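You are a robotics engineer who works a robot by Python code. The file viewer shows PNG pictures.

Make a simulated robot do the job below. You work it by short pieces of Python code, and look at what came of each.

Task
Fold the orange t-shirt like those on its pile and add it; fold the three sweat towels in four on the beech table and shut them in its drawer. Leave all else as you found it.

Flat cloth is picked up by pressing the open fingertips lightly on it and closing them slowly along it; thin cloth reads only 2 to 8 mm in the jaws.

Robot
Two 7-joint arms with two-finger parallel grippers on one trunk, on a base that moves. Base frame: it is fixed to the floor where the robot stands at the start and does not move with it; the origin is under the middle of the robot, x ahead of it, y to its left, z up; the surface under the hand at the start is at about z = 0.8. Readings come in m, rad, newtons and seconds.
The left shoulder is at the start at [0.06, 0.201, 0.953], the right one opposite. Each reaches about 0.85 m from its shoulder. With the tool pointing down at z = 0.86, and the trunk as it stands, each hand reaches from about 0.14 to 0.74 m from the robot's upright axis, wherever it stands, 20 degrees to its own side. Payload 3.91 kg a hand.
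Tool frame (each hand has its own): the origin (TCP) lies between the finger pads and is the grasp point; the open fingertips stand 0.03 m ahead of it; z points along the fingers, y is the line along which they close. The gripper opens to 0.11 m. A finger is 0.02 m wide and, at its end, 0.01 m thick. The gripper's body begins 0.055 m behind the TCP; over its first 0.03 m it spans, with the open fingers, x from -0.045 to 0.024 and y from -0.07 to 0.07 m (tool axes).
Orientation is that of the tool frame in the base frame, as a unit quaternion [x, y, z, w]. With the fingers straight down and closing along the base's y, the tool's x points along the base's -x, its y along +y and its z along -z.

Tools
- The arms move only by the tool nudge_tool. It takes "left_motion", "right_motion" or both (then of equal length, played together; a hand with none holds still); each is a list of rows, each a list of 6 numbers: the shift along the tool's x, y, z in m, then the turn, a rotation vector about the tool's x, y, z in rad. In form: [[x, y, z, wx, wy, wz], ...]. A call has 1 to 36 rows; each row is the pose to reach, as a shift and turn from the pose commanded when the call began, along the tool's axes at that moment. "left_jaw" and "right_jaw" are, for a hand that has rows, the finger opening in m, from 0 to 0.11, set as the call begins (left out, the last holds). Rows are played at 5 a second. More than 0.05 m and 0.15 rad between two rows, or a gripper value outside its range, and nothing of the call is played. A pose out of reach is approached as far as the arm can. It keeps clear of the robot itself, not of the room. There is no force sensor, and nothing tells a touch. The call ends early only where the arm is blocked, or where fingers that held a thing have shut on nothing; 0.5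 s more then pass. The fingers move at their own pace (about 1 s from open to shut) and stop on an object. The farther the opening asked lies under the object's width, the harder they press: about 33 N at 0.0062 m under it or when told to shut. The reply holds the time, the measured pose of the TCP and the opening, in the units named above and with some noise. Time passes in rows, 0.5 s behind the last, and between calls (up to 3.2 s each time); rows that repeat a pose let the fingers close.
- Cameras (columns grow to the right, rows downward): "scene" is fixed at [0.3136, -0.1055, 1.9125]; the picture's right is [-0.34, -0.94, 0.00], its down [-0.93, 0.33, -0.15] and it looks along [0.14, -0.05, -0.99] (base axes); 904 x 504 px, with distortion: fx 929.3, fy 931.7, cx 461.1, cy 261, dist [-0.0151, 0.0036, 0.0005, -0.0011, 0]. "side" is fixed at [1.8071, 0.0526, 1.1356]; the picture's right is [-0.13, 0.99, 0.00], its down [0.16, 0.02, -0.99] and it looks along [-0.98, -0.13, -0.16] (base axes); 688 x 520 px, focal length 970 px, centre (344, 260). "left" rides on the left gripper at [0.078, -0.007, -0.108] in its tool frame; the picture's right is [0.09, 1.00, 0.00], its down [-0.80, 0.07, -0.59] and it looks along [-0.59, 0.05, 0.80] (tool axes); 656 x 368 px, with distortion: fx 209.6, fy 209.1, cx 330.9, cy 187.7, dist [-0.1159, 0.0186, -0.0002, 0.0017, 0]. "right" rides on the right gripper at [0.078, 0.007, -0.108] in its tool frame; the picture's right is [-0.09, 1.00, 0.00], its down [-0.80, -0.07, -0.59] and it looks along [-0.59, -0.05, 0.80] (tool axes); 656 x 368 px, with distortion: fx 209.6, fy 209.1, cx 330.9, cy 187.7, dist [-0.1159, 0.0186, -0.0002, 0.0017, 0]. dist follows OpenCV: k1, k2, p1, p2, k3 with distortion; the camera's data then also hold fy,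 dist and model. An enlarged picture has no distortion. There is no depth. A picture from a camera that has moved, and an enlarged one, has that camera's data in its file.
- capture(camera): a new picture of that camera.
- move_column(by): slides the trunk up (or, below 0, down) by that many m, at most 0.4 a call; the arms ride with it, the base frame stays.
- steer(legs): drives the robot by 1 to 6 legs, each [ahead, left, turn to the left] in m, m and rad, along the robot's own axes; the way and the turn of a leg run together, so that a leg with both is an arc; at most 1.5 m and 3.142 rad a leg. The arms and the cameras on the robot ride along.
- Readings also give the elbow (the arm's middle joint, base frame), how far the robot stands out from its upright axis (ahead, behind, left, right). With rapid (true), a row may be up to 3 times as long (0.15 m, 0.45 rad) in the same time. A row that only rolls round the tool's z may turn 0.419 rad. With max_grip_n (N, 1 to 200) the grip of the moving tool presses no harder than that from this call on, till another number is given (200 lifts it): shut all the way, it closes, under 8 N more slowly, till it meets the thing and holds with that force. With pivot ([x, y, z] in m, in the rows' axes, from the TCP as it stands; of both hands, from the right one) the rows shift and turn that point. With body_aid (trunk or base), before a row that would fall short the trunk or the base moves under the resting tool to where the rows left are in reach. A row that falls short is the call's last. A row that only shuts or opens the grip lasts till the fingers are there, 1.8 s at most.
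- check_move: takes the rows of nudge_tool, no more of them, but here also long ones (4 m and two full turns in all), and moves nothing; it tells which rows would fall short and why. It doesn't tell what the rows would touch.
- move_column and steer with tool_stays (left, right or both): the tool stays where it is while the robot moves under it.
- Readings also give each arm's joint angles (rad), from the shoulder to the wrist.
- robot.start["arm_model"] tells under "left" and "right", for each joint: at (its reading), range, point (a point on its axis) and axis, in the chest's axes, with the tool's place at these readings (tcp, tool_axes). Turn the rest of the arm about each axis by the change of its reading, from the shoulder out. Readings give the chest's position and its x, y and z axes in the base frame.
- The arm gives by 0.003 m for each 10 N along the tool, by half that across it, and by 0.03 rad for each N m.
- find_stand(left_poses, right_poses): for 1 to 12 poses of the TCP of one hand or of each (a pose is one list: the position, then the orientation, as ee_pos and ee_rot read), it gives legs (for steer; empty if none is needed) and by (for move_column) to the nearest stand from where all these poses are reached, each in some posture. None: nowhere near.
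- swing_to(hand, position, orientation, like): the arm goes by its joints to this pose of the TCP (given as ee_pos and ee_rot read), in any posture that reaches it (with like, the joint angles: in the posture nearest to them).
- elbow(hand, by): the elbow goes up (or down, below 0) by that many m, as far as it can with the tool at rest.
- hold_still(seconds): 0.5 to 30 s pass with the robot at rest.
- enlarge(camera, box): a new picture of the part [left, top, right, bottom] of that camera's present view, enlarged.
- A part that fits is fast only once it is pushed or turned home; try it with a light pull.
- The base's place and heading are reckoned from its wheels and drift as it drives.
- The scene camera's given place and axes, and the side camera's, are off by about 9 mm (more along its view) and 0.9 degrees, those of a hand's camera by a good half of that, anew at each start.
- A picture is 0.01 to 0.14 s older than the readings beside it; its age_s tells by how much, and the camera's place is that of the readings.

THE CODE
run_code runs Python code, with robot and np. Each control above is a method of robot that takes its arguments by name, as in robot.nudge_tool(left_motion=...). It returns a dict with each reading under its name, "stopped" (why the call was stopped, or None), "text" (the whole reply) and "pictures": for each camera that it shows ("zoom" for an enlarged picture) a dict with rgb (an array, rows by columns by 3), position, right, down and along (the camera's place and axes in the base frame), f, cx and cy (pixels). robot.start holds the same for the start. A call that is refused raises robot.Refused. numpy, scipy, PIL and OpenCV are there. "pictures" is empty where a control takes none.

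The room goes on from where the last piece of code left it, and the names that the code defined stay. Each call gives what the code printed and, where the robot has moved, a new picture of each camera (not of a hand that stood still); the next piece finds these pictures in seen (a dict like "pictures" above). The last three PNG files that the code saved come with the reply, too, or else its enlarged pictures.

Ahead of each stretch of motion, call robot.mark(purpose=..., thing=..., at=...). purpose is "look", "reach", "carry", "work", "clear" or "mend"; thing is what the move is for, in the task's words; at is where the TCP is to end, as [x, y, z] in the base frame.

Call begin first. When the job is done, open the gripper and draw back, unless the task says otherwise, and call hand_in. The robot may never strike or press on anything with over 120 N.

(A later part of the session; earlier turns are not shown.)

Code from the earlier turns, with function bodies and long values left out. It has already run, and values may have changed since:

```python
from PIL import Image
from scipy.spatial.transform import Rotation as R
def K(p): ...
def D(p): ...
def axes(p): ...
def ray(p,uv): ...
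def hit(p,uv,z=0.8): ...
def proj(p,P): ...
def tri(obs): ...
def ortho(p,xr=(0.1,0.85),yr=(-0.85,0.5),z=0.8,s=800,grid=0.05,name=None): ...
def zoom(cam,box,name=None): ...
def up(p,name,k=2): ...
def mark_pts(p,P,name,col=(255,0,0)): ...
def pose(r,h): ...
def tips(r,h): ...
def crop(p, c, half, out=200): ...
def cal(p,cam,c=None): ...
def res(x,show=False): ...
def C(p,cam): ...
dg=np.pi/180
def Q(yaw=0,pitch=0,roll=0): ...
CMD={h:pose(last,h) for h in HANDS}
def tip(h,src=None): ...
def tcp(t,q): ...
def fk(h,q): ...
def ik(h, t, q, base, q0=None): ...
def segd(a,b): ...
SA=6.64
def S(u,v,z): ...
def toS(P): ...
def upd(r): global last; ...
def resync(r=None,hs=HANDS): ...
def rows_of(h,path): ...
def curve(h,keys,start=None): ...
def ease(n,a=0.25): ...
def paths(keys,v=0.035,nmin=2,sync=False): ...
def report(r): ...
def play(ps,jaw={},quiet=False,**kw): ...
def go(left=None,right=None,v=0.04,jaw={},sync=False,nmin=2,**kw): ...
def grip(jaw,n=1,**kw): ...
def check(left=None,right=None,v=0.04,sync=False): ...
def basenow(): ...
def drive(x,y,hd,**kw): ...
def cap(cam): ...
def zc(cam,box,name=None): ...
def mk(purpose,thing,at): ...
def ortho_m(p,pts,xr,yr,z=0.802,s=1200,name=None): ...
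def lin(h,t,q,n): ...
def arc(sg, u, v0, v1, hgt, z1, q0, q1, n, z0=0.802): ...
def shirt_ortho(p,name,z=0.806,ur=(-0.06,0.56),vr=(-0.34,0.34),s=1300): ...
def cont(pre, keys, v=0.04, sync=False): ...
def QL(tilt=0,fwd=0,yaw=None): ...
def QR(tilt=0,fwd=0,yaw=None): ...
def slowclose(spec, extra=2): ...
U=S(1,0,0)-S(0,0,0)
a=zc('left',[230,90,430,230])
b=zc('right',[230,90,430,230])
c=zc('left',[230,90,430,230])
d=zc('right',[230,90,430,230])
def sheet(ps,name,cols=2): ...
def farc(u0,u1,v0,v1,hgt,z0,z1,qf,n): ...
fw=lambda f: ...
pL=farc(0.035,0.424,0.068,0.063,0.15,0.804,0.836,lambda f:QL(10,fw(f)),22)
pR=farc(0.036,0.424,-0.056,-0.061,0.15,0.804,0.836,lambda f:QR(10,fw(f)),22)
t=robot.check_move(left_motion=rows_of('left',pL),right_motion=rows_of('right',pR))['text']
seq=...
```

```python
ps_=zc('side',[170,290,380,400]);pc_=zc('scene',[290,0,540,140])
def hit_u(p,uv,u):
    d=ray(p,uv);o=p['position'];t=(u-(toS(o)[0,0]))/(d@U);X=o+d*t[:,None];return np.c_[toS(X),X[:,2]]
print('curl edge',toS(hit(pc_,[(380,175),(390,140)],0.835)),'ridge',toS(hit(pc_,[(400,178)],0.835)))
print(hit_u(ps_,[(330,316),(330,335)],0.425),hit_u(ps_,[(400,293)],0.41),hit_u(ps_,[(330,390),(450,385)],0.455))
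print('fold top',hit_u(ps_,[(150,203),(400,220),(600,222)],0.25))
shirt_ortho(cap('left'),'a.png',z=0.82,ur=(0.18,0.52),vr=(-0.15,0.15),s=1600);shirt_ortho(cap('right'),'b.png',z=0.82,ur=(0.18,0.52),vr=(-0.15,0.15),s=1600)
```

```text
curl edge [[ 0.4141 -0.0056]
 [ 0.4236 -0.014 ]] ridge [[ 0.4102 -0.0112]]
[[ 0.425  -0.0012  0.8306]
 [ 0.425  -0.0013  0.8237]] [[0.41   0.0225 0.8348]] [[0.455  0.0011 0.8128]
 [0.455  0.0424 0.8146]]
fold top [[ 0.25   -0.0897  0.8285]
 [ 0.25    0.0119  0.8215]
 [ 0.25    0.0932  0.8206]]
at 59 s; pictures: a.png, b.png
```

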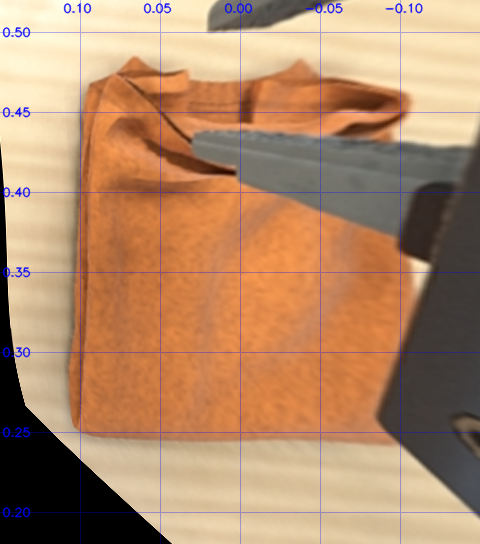

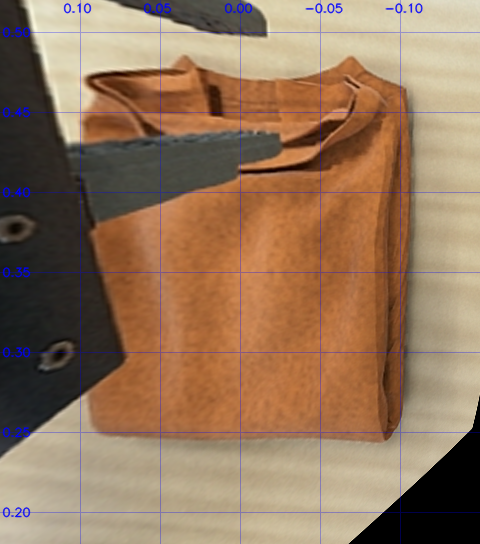

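```python
mk('work','orange t-shirt',S(0.462,0.008,0.85))
kl=[(S(0.405,0.02,0.865),QL(8,6)),(S(0.400,0.008,0.830),QL(6,5)),(S(0.428,0.008,0.821),QL(6,9)),(S(0.460,0.008,0.818),QL(6,17)),(S(0.464,0.012,0.84),QL(6,19)),(S(0.44,0.03,0.875),QL(8,13))]
kr=[(S(0.36,-0.075,0.885),QR(10,9)),(S(0.30,-0.075,0.88),QR(10,8)),(S(0.28,-0.07,0.875),QR(10,8)),(S(0.275,-0.068,0.872),QR(10,8)),(S(0.272,-0.066,0.87),QR(10,8)),(S(0.27,-0.064,0.868),QR(10,8))]
check(kl,kr,v=0.025,sync=True)
r=go(kl,kr,v=0.025,sync=True,jaw={'left':0.0,'right':0.06})
sheet([zc('left',[150,40,480,230]),zc('right',[100,40,430,230]),zc('side',[170,290,380,400])['rgb'][100:473,:656]],'b.png')
```

```text
16 rows every row is in reach
  left tip [ 0.7481 -0.1415  0.8743] err mm [-0.2 -0.6 -0.6] rot err 0.006 jaw 0.0 q [-0.18, 1.208, 0.3, 0.428, -0.532, 1.379, -1.332]
  right tip [ 0.59   -0.2541  0.8691] err mm [-0.4  0.   1.1] rot err 0.003 jaw 0.0598 q [0.028, 0.819, 0.7, 1.429, -0.824, 1.127, -0.625]
  t 63.5 base [0.0497, -0.3342, 0.191] chest z 0.9528 stopped None
at 64 s; pictures: scene, right, left, side, b.png
```

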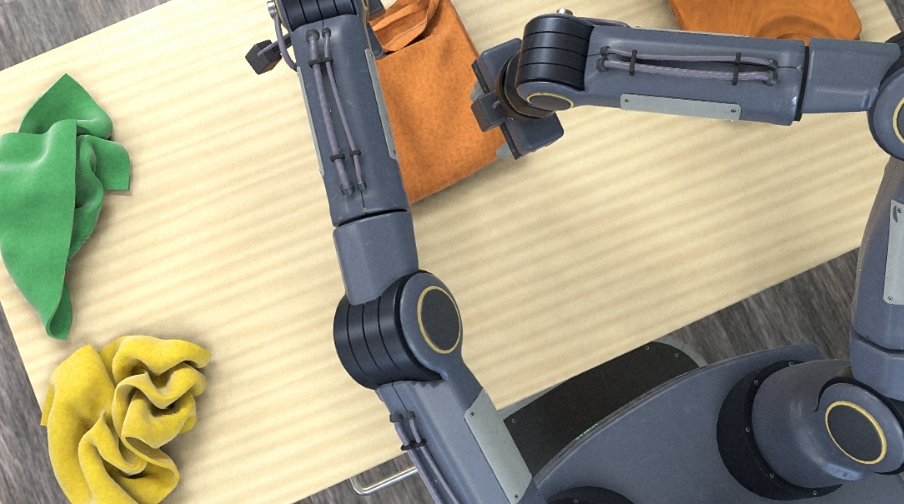

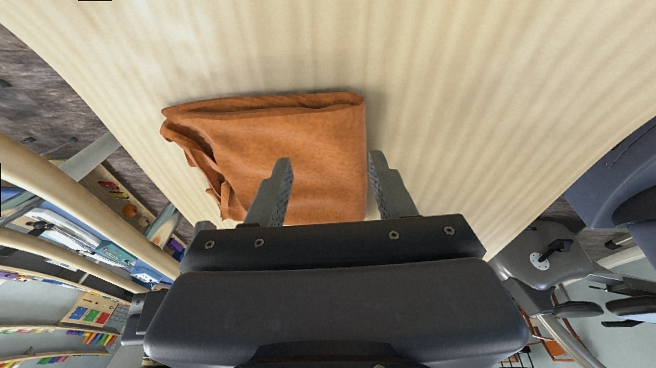

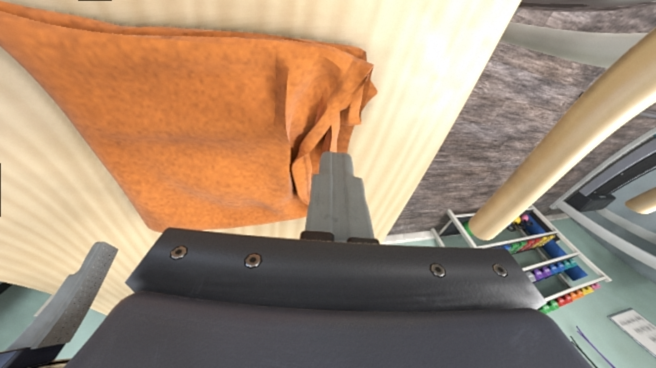

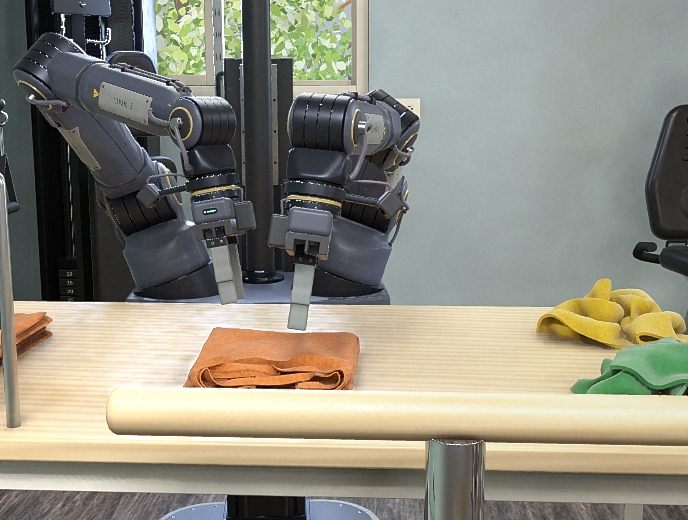

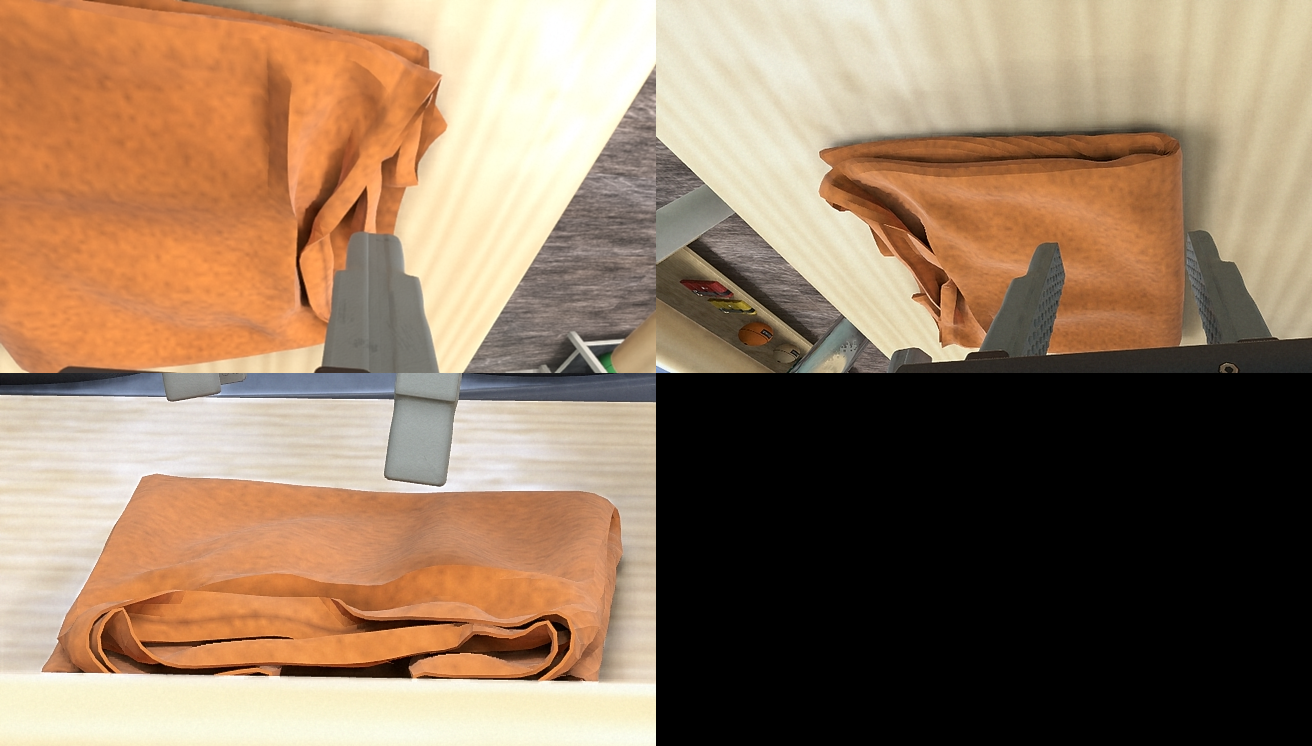

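```python
mk('reach','orange t-shirt',S(0.264,0.064,0.835))
kl=[(S(0.30,0.064,0.87),QL(10,10)),(S(0.264,0.064,0.838),QL(10,10)),(S(0.264,0.064,0.806),QL(10,10))]
kr=[(S(0.266,-0.06,0.86),QR(10,10)),(S(0.265,-0.058,0.838),QR(10,10)),(S(0.265,-0.058,0.806),QR(10,10))]
r=go(kl,kr,v=0.025,sync=True,jaw={'left':0.05,'right':0.05})
sheet([zc('left',[230,90,430,230]),zc('right',[230,90,430,230])],'a.png')
```

```text
left tip [ 0.5685 -0.1274  0.8077] err mm [-1.2  0.2  1.7] rot err 0.004 jaw 0.0497 q [0.068, 0.709, 0.342, 1.583, -0.572, 0.822, -1.089]
  right tip [ 0.5842 -0.2487  0.8077] err mm [-0.6 -0.1  1.7] rot err 0.003 jaw 0.0497 q [0.031, 0.883, 0.635, 1.541, -0.942, 0.955, -0.513]
  t 66.4 base [0.0497, -0.3342, 0.191] chest z 0.9527 stopped None
at 67 s; pictures: scene, right, left, side, a.png
```

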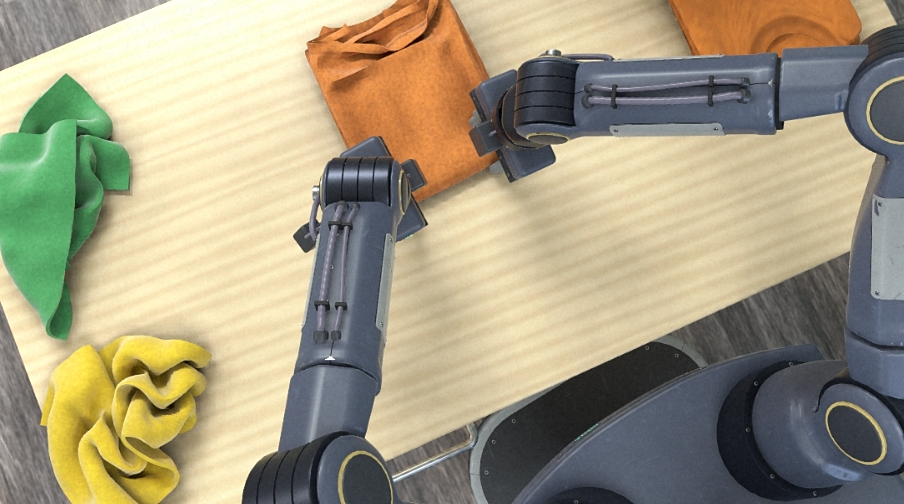

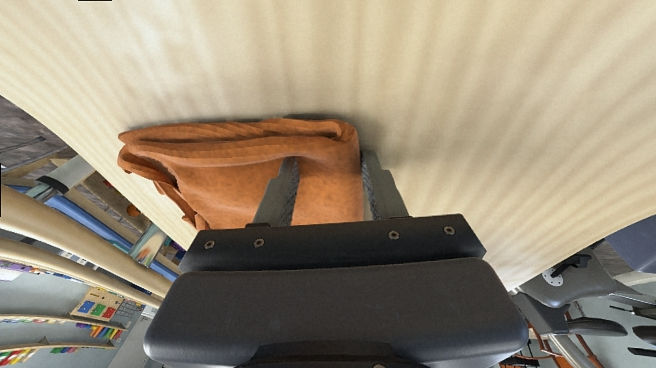

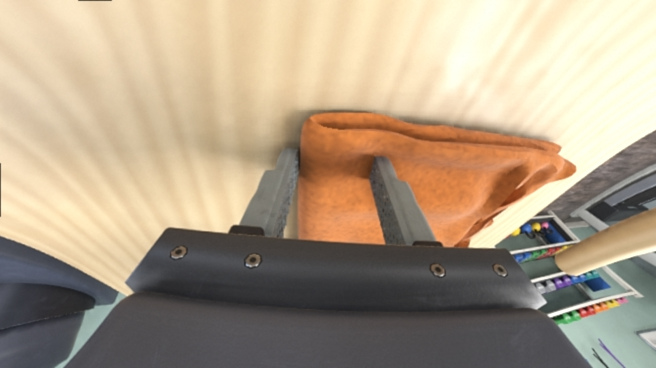

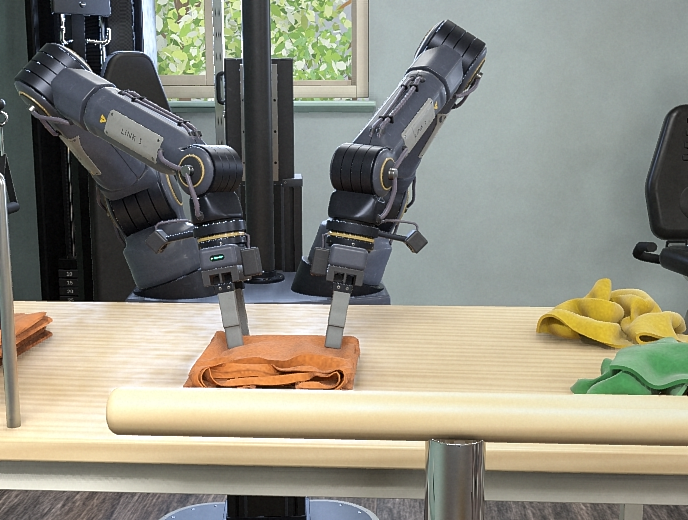

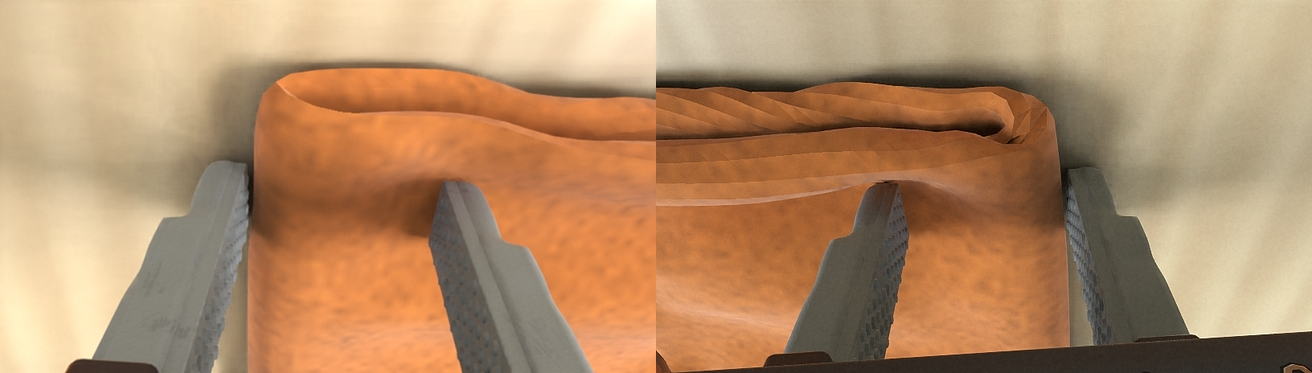

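```python
mk('reach','orange t-shirt',S(0.28,0.064,0.833))
d=U*0.015+[0,0,-0.004]
r=slowclose({'left':(d,0.036),'right':(d,0.036)})
sheet([zc('left',[230,90,430,230]),zc('right',[230,90,430,230])],'a.png')
```

```text
left tip [ 0.5835 -0.1265  0.8071] err mm [-1.3 -0.6  5. ] rot err 0.007 jaw 0.0161 q [0.065, 0.749, 0.344, 1.517, -0.569, 0.846, -1.112]
  right tip [ 0.5974 -0.2456  0.8073] err mm [-2.2  1.   5.3] rot err 0.009 jaw 0.0086 q [0.033, 0.913, 0.635, 1.48, -0.929, 0.967, -0.559]
  t 73.0 base [0.0497, -0.3342, 0.191] chest z 0.9526 stopped None
at 73 s; pictures: scene, right, left, side, a.png
```

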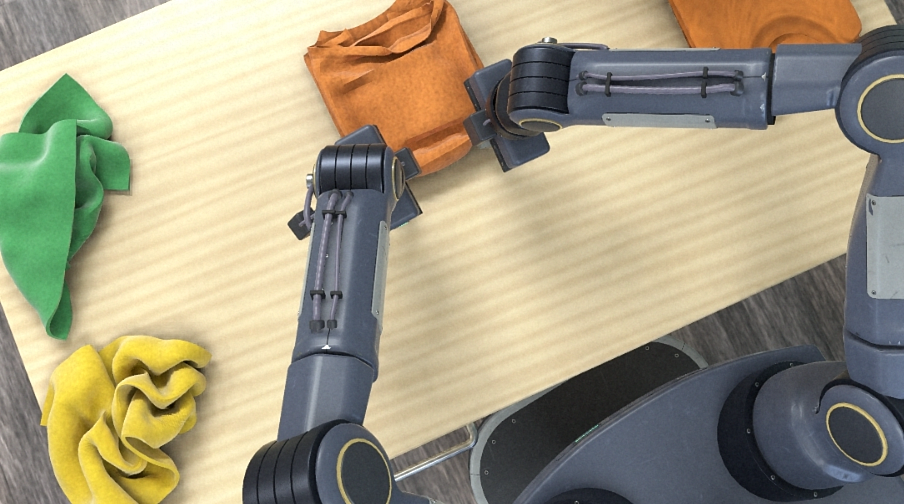

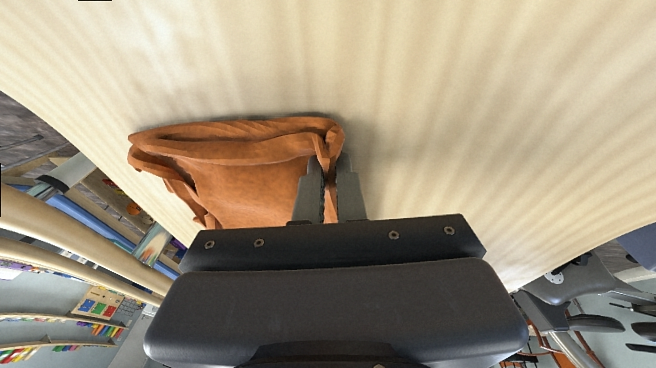

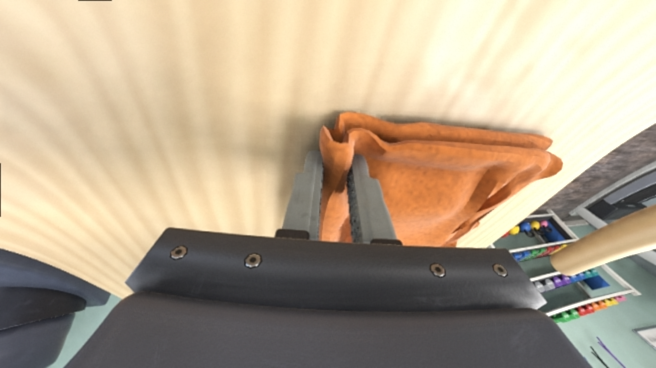

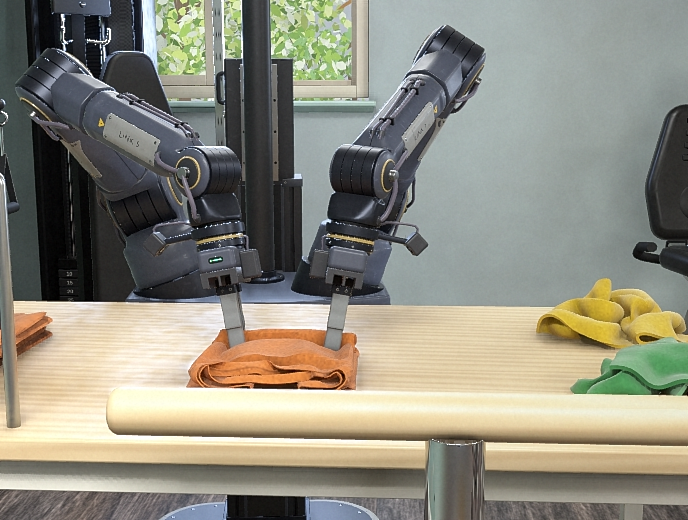

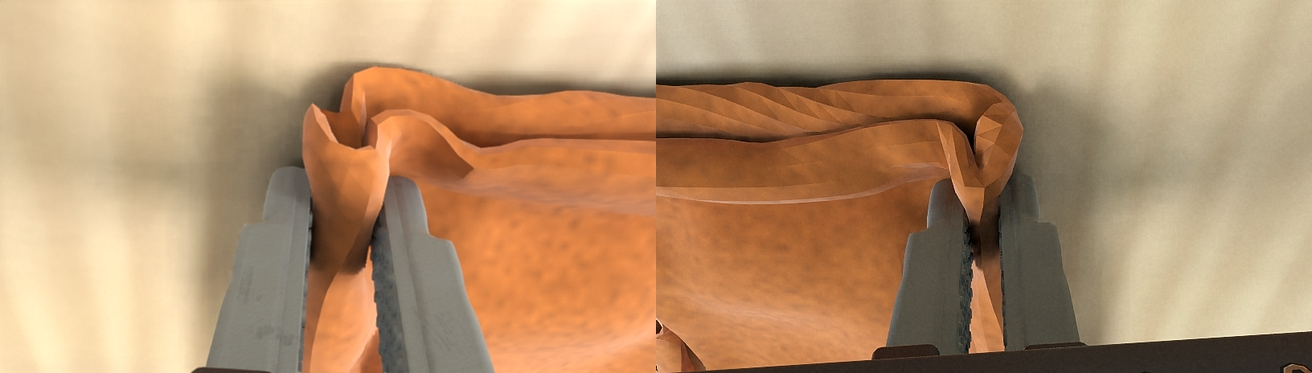

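```python
def handcam(h,p,q):
    p0,q0=pose(robot.start,h);c=robot.start['pictures'][h];T_=q*q0.inv();o=dict(c)
    o['position']=np.array(p)+T_.apply(c['position']-p0)
    for k in('right','down','along'): o[k]=T_.apply(c[k])
    return cal(o,h)
c_=handcam('right',[0.3127,-0.0518,0.8404],R.from_quat([-0.056,0.998,-0.026,0]));print('legs',hit(c_,[(183,87),(440,73)],0.0),'base',hit(c_,[(300,48),(217,0),(388,0)],0.2))
q_=Q(SA,0,3);c_=handcam('left',tcp([0.351,-0.3856,0.8014],q_),q_);print('legs',hit(c_,[(225,56),(478,95)],0.0))
q_=Q(SA,0,-40);c_=handcam('left',tcp([0.338,-0.275,0.8189],q_),q_);print('legs',hit(c_,[(365,61)],0.0))
mk('carry','orange t-shirt',S(0.27,0.064,1.13))
r=grip({'left':0,'right':0},max_grip_n=30)
kl=[(S(0.29,0.064,0.87),QL(10,10)),(S(0.31,0.064,0.99),QL(10,8)),(S(0.27,0.064,1.10),QL(10,8))]
kr=[(S(0.29,-0.058,0.87),QR(10,10)),(S(0.31,-0.058,0.99),QR(10,8)),(S(0.27,-0.058,1.10),QR(10,8))]
r=go(kl,kr,v=0.025,sync=True)
zc('side',[130,0,430,330],'a.png')
```

```text
legs [[ 0.398  -0.7719 -0.    ]
 [ 0.3199  0.3626  0.    ]] base [[ 0.2496 -0.1789  0.2   ]
 [ 0.1119 -0.4261  0.2   ]
 [ 0.1153  0.0764  0.2   ]]
legs [[ 0.3892 -0.7593  0.    ]
 [ 0.3151  0.3348  0.    ]]
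legs [[ 0.3813 -0.7641  0.    ]]
  left tip [ 0.5835 -0.1265  0.8074] err mm [-1.2 -0.5  5.3] rot err 0.008 jaw 0.0101 q [0.068, 0.75, 0.347, 1.513, -0.567, 0.848, -1.117]
  right tip [ 0.5975 -0.2456  0.8074] err mm [-2.1  1.   5.4] rot err 0.009 jaw 0.0086 q [0.033, 0.913, 0.635, 1.48, -0.929, 0.967, -0.559]
  t 74.1 base [0.0497, -0.3342, 0.191] chest z 0.9526 stopped None
  left tip [ 0.5751 -0.1265  1.0994] err mm [-0.6  0.4 -0.7] rot err 0.003 jaw 0.0099 q [-0.175, 0.606, 0.426, 0.812, -0.449, 1.719, -1.21]
  right tip [ 0.5893 -0.2477  1.1009] err mm [-0.5  0.5  0.9] rot err 0.004 jaw 0.0079 q [-0.258, 0.761, 0.771, 0.754, -0.761, 1.775, -0.792]
  t 77.9 base [0.0497, -0.3342, 0.191] chest z 0.9527 stopped None
at 78 s; pictures: scene, right, left, side, a.png
```

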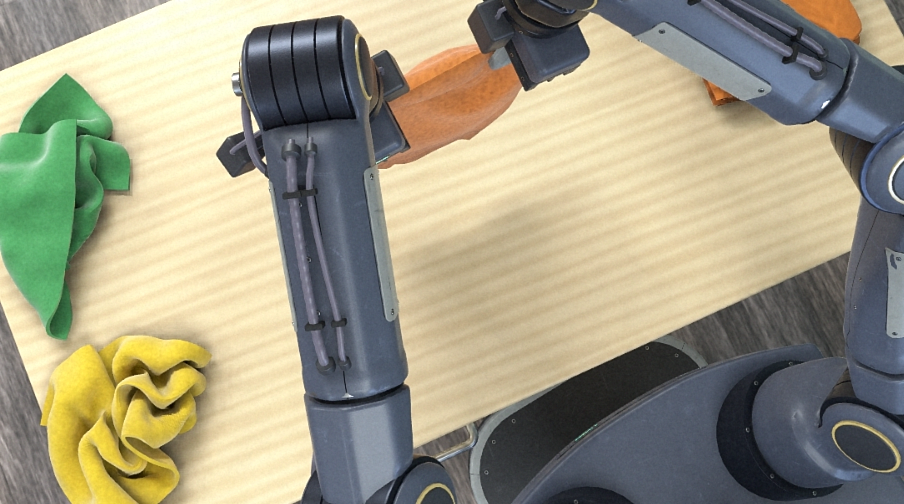

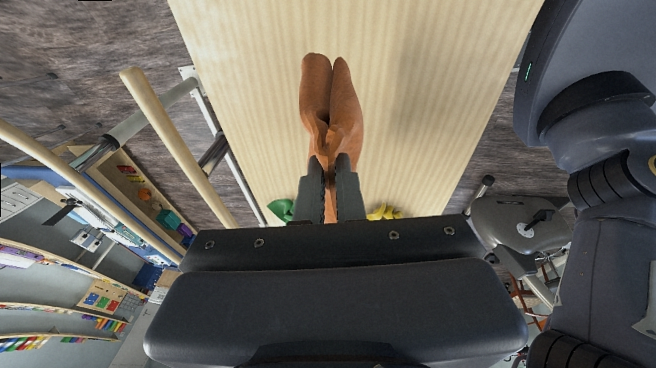

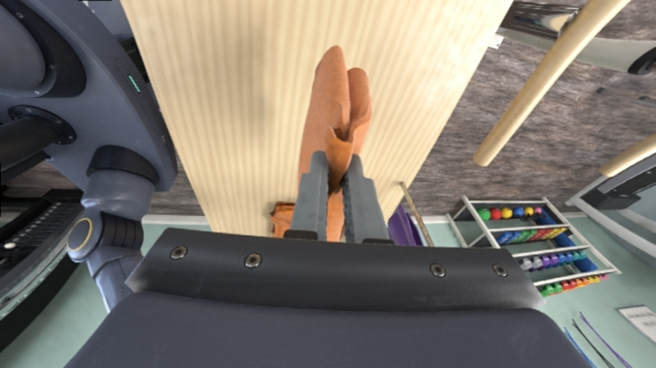

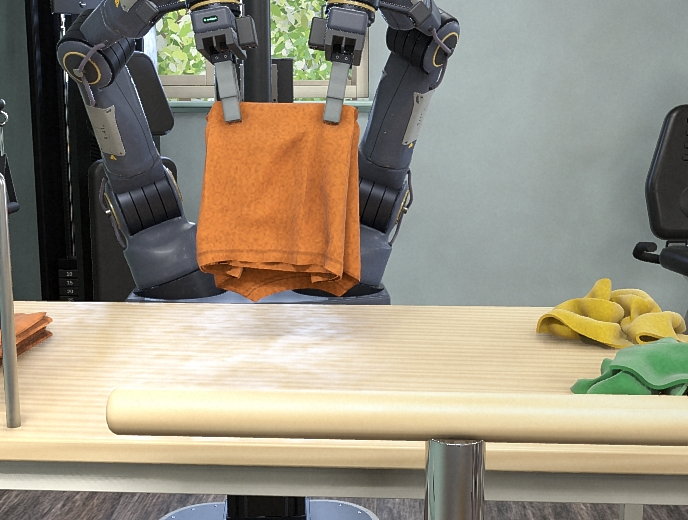

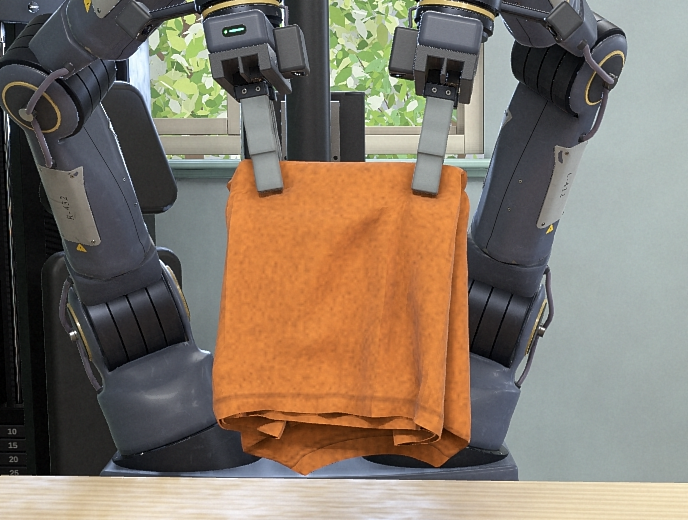

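```python
mk('carry','orange t-shirt',(0.61,-0.52,1.13))
drive(0.07,-0.66,0.064)
pl_=cap('left');pr_=cap('right');sc=cap('scene')
ortho(pl_,(0.42,0.98),(-0.85,-0.38),z=0.835,s=1400,name='a.png');ortho(pr_,(0.42,0.98),(-0.85,-0.38),z=0.835,s=1400,name='b.png')
```

```text
left tip [ 0.6191 -0.5214  1.0993] err mm [0. 0. 0.] rot err 0.000 jaw 0.0099 q [-0.176, 0.607, 0.424, 0.81, -0.45, 1.721, -1.206]
  right tip [ 0.6184 -0.6433  1.101 ] err mm [0. 0. 0.] rot err 0.000 jaw 0.0079 q [-0.257, 0.761, 0.773, 0.752, -0.759, 1.775, -0.794]
  t 80.5 base [0.0776, -0.6629, 0.063] chest z 0.9527 stopped None
at 81 s; pictures: scene, right, left, side, a.png, b.png
```

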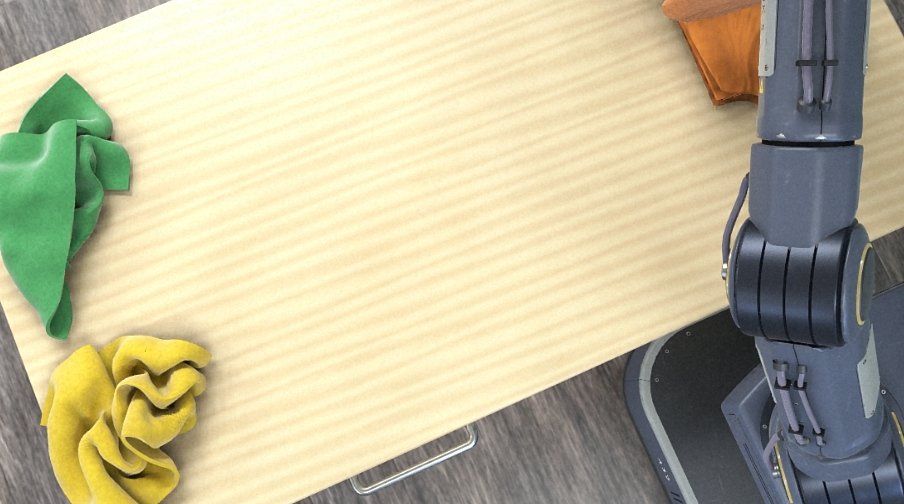

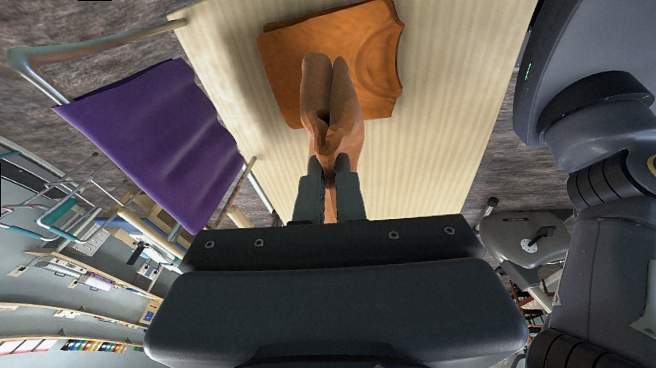

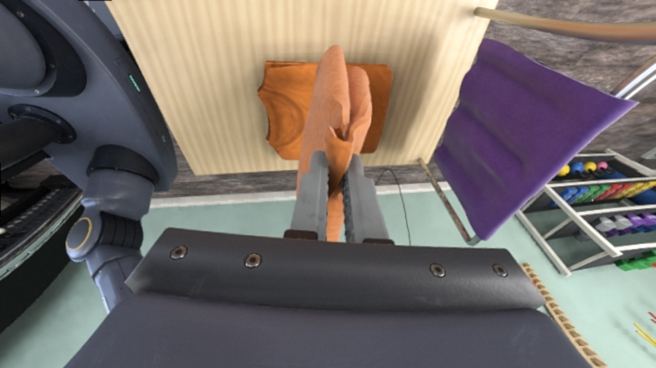

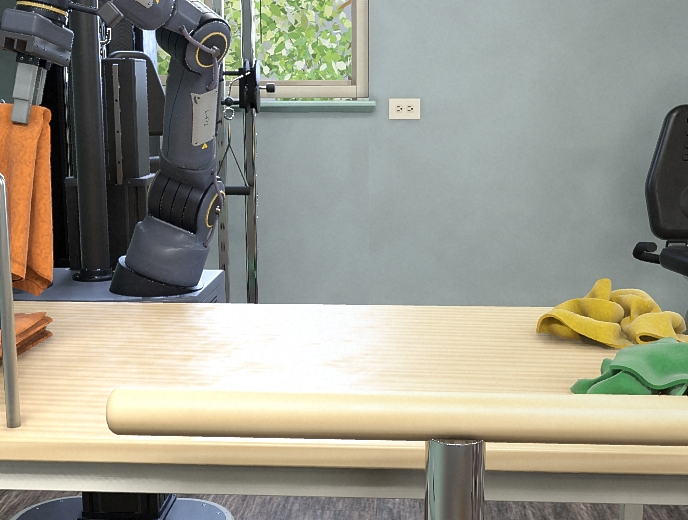

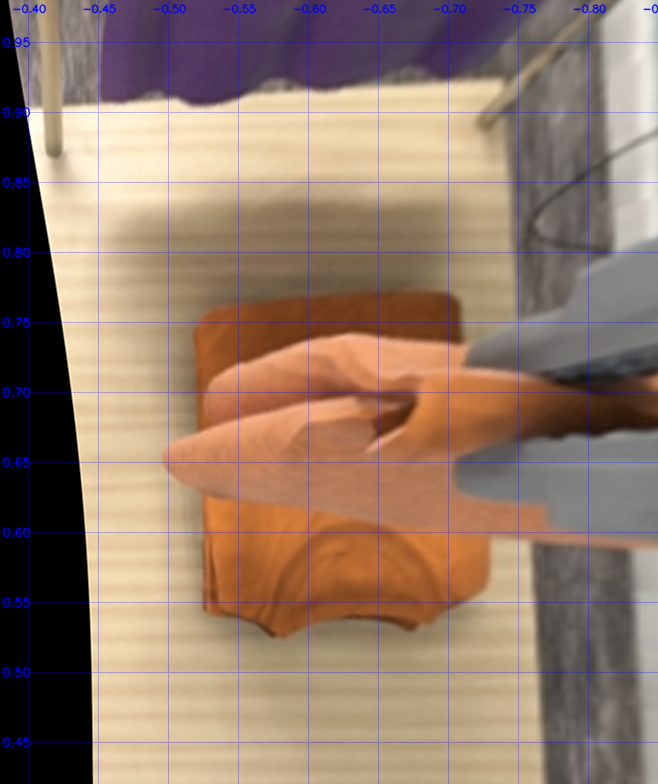

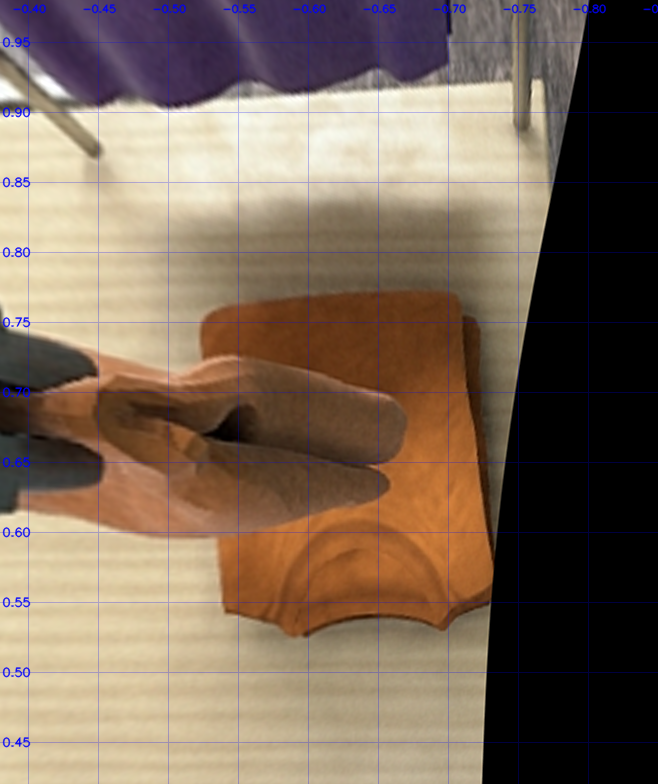

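```python
PP={'l':pl_,'r':pr_}
PA=3.5
def PL(a,v,z):
    c,s_=np.cos(PA*dg),np.sin(PA*dg);return np.array([0.528+c*a-s_*v,-0.632+s_*a+c*v,z])
seq=[(0.0,1.085,4),(0.005,1.062,-4),(0.05,1.047,-12),(0.10,1.018,-18),(0.145,0.978,-18)]
kl=[(PL(a,0.061,z),QL(10,f,PA)) for a,z,f in seq];kr=[(PL(a,-0.061,z),QR(10,f,PA)) for a,z,f in seq]
check(kl,kr,v=0.02,sync=True)
b=basenow()
for a,z,f in[(0.145,0.978,-18),(0.185,0.925,-12),(0.215,0.865,-5)]:
    x=ik('left',PL(a,0.061,z),QL(10,f,PA),b);y=ik('right',PL(a,-0.061,z),QR(10,f,PA),b);print(x[0],round(x[1],4),y[0],round(y[1],4))
```

```text
25 rows left hand would fall short: row 18, 19, 20, 21, 22, 23, 24, 25 (row 18: joint 6 at its end (1 is at the shoulder); short by 0.009 m and 0.017 rad; the last pose is in reach with the trunk moved by 0.1 m; with body_aid the robot looks for a place from which the rows are in reach)
right hand would fall short: row 18, 19, 20, 21, 22, 23, 24, 25 (row 18: joint 6 at its end (1 is at the shoulder); short by 0.008 m and 0.017 rad; the last pose is in reach with the trunk moved by 0.1 m; with body_aid the robot looks for a place from which the rows are in reach)
[-0.3034  1.0768 -0.0985  0.4019 -0.0013  1.9571 -1.3034] 0.0196 [-0.3059  1.081  -0.0947  0.3973 -0.0006  1.9571 -1.2943] 0.0195
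[-0.2077  1.251   0.4585  0.2    -0.5513  1.9356 -1.2871] 0.0134 [-0.1933  1.264   0.6786  0.2    -0.7561  1.9464 -1.2599] 0.0135
[-0.184   1.3283  0.3856  0.2    -0.5238  1.7499 -1.3238] 0.0038 [-0.1628  1.3447  0.6886  0.2    -0.8147  1.7666 -1.2912] 0.0039
at 81 s; pictures: scene, side
```

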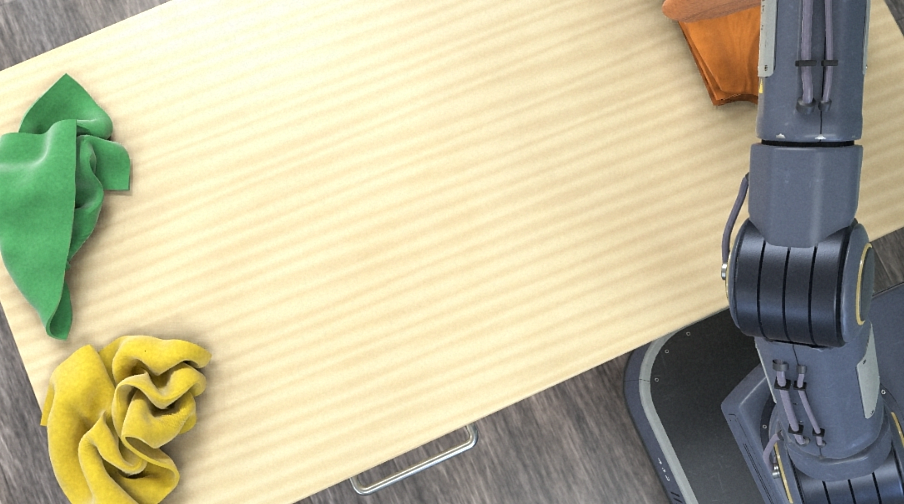

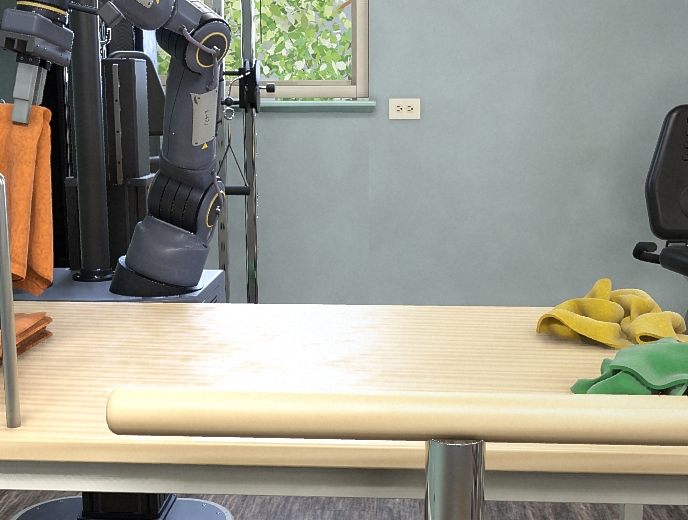

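```python
seq=[(-0.002,1.085,4),(0.004,1.062,-2),(0.05,1.045,-6),(0.10,1.015,-7),(0.145,0.972,-5)]
kl=[(PL(a,0.061,z),QL(10,f,PA)) for a,z,f in seq];kr=[(PL(a,-0.061,z),QR(10,f,PA)) for a,z,f in seq]
check(kl,kr,v=0.02,sync=True)
mk('carry','orange t-shirt',PL(0.215,0.061,0.895))
r=go(kl,kr,v=0.02,sync=True)
sheet([zc('left',[120,20,480,230]),zc('right',[200,20,560,230])],'a.png');zc('side',[0,200,150,400],'b.png')
```

```text
22 rows every row is in reach
  left tip [ 0.6691 -0.5621  0.9721] err mm [0.2 0.1 0.1] rot err 0.002 jaw 0.0095 q [-0.197, 0.958, 0.361, 0.613, -0.422, 1.747, -1.176]
  right tip [ 0.6766 -0.6837  0.972 ] err mm [ 0.2  0.5 -0. ] rot err 0.004 jaw 0.0079 q [-0.117, 1.019, 0.731, 0.6, -0.724, 1.808, -1.075]
  t 86.1 base [0.0776, -0.6628, 0.063] chest z 0.9529 stopped None
at 86 s; pictures: scene, right, left, side, a.png, b.png
```

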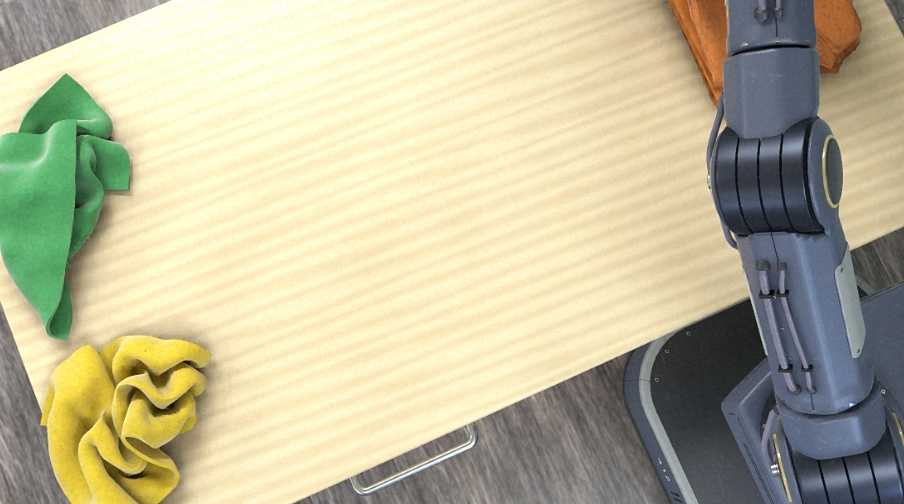

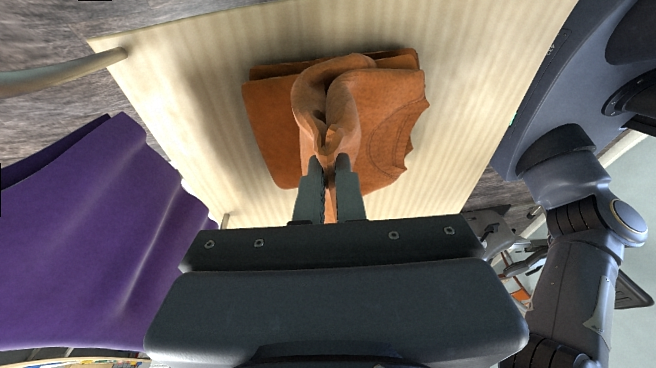

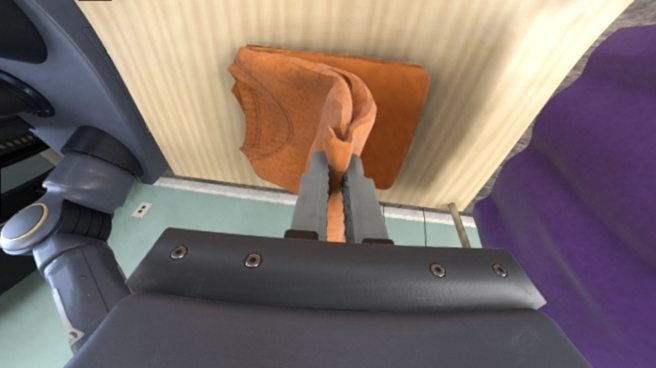

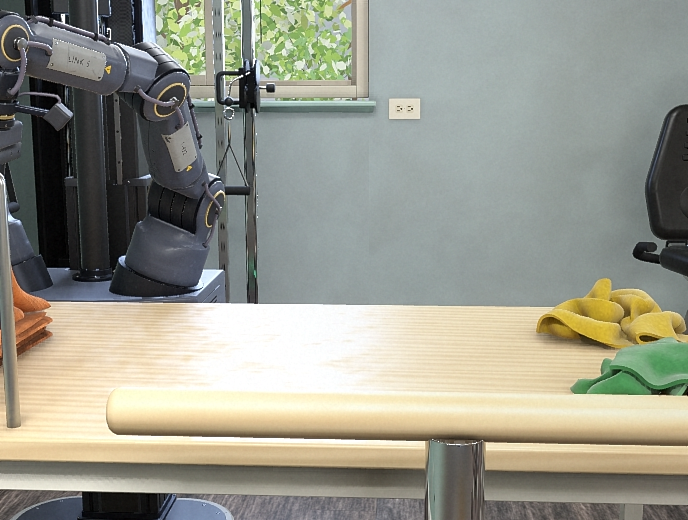

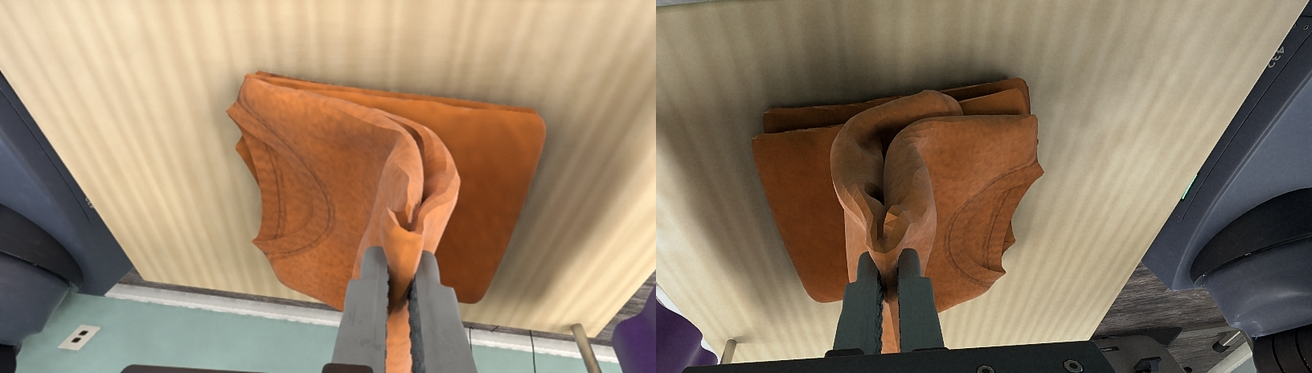

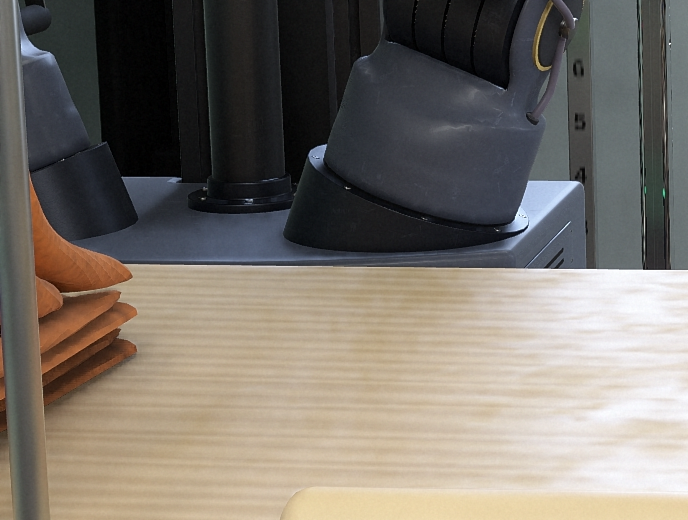

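```python
a=zc('right',[310,35,440,108]);b=zc('left',[220,30,380,120])
sheet([a,b],'a.png')
pl_=cap('left');pr_=cap('right')
sheet([ortho(pl_,(0.48,0.82),(-0.78,-0.46),z=0.85,s=1800),ortho(pr_,(0.48,0.82),(-0.78,-0.46),z=0.85,s=1800)],'b.png')
```

```text
at 86 s; pictures: a.png, b.png
```

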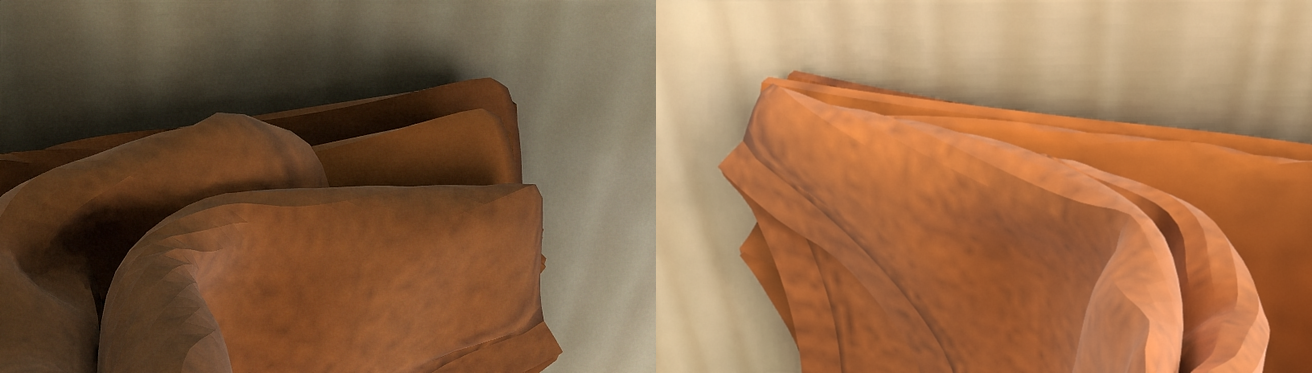

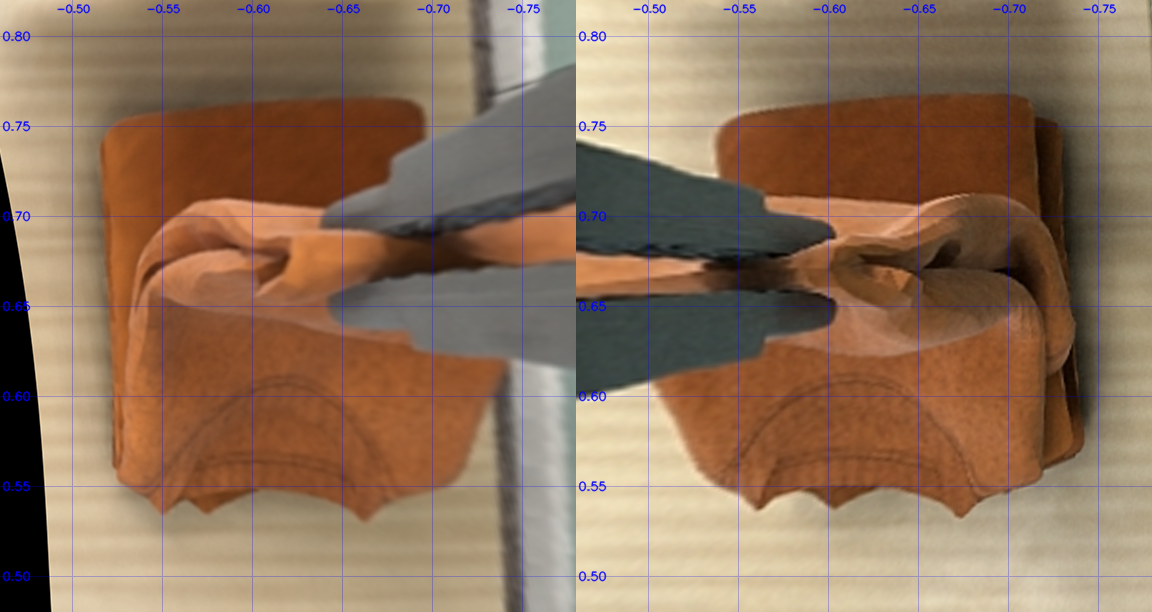

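```python
seq=[(0.185,0.922,-3),(0.216,0.868,0)]
kl=[(PL(a,0.059,z),QL(10,f,PA)) for a,z,f in seq];kr=[(PL(a,-0.063,z),QR(10,f,PA)) for a,z,f in seq]
check(kl,kr,v=0.02,sync=True)
r=go(kl,kr,v=0.02,sync=True)
sheet([zc('left',[60,20,480,250]),zc('right',[200,20,620,250])],'a.png')
```

```text
8 rows every row is in reach
  left tip [ 0.7404 -0.5596  0.8683] err mm [0.5 0.3 0.3] rot err 0.006 jaw 0.0095 q [-0.168, 1.21, 0.319, 0.422, -0.466, 1.583, -1.276]
  right tip [ 0.7478 -0.681   0.8682] err mm [0.2 0.7 0.2] rot err 0.006 jaw 0.0079 q [-0.103, 1.23, 0.66, 0.452, -0.782, 1.602, -1.199]
  t 88.3 base [0.0776, -0.6628, 0.063] chest z 0.9529 stopped None
at 88 s; pictures: scene, right, left, side, a.png
```

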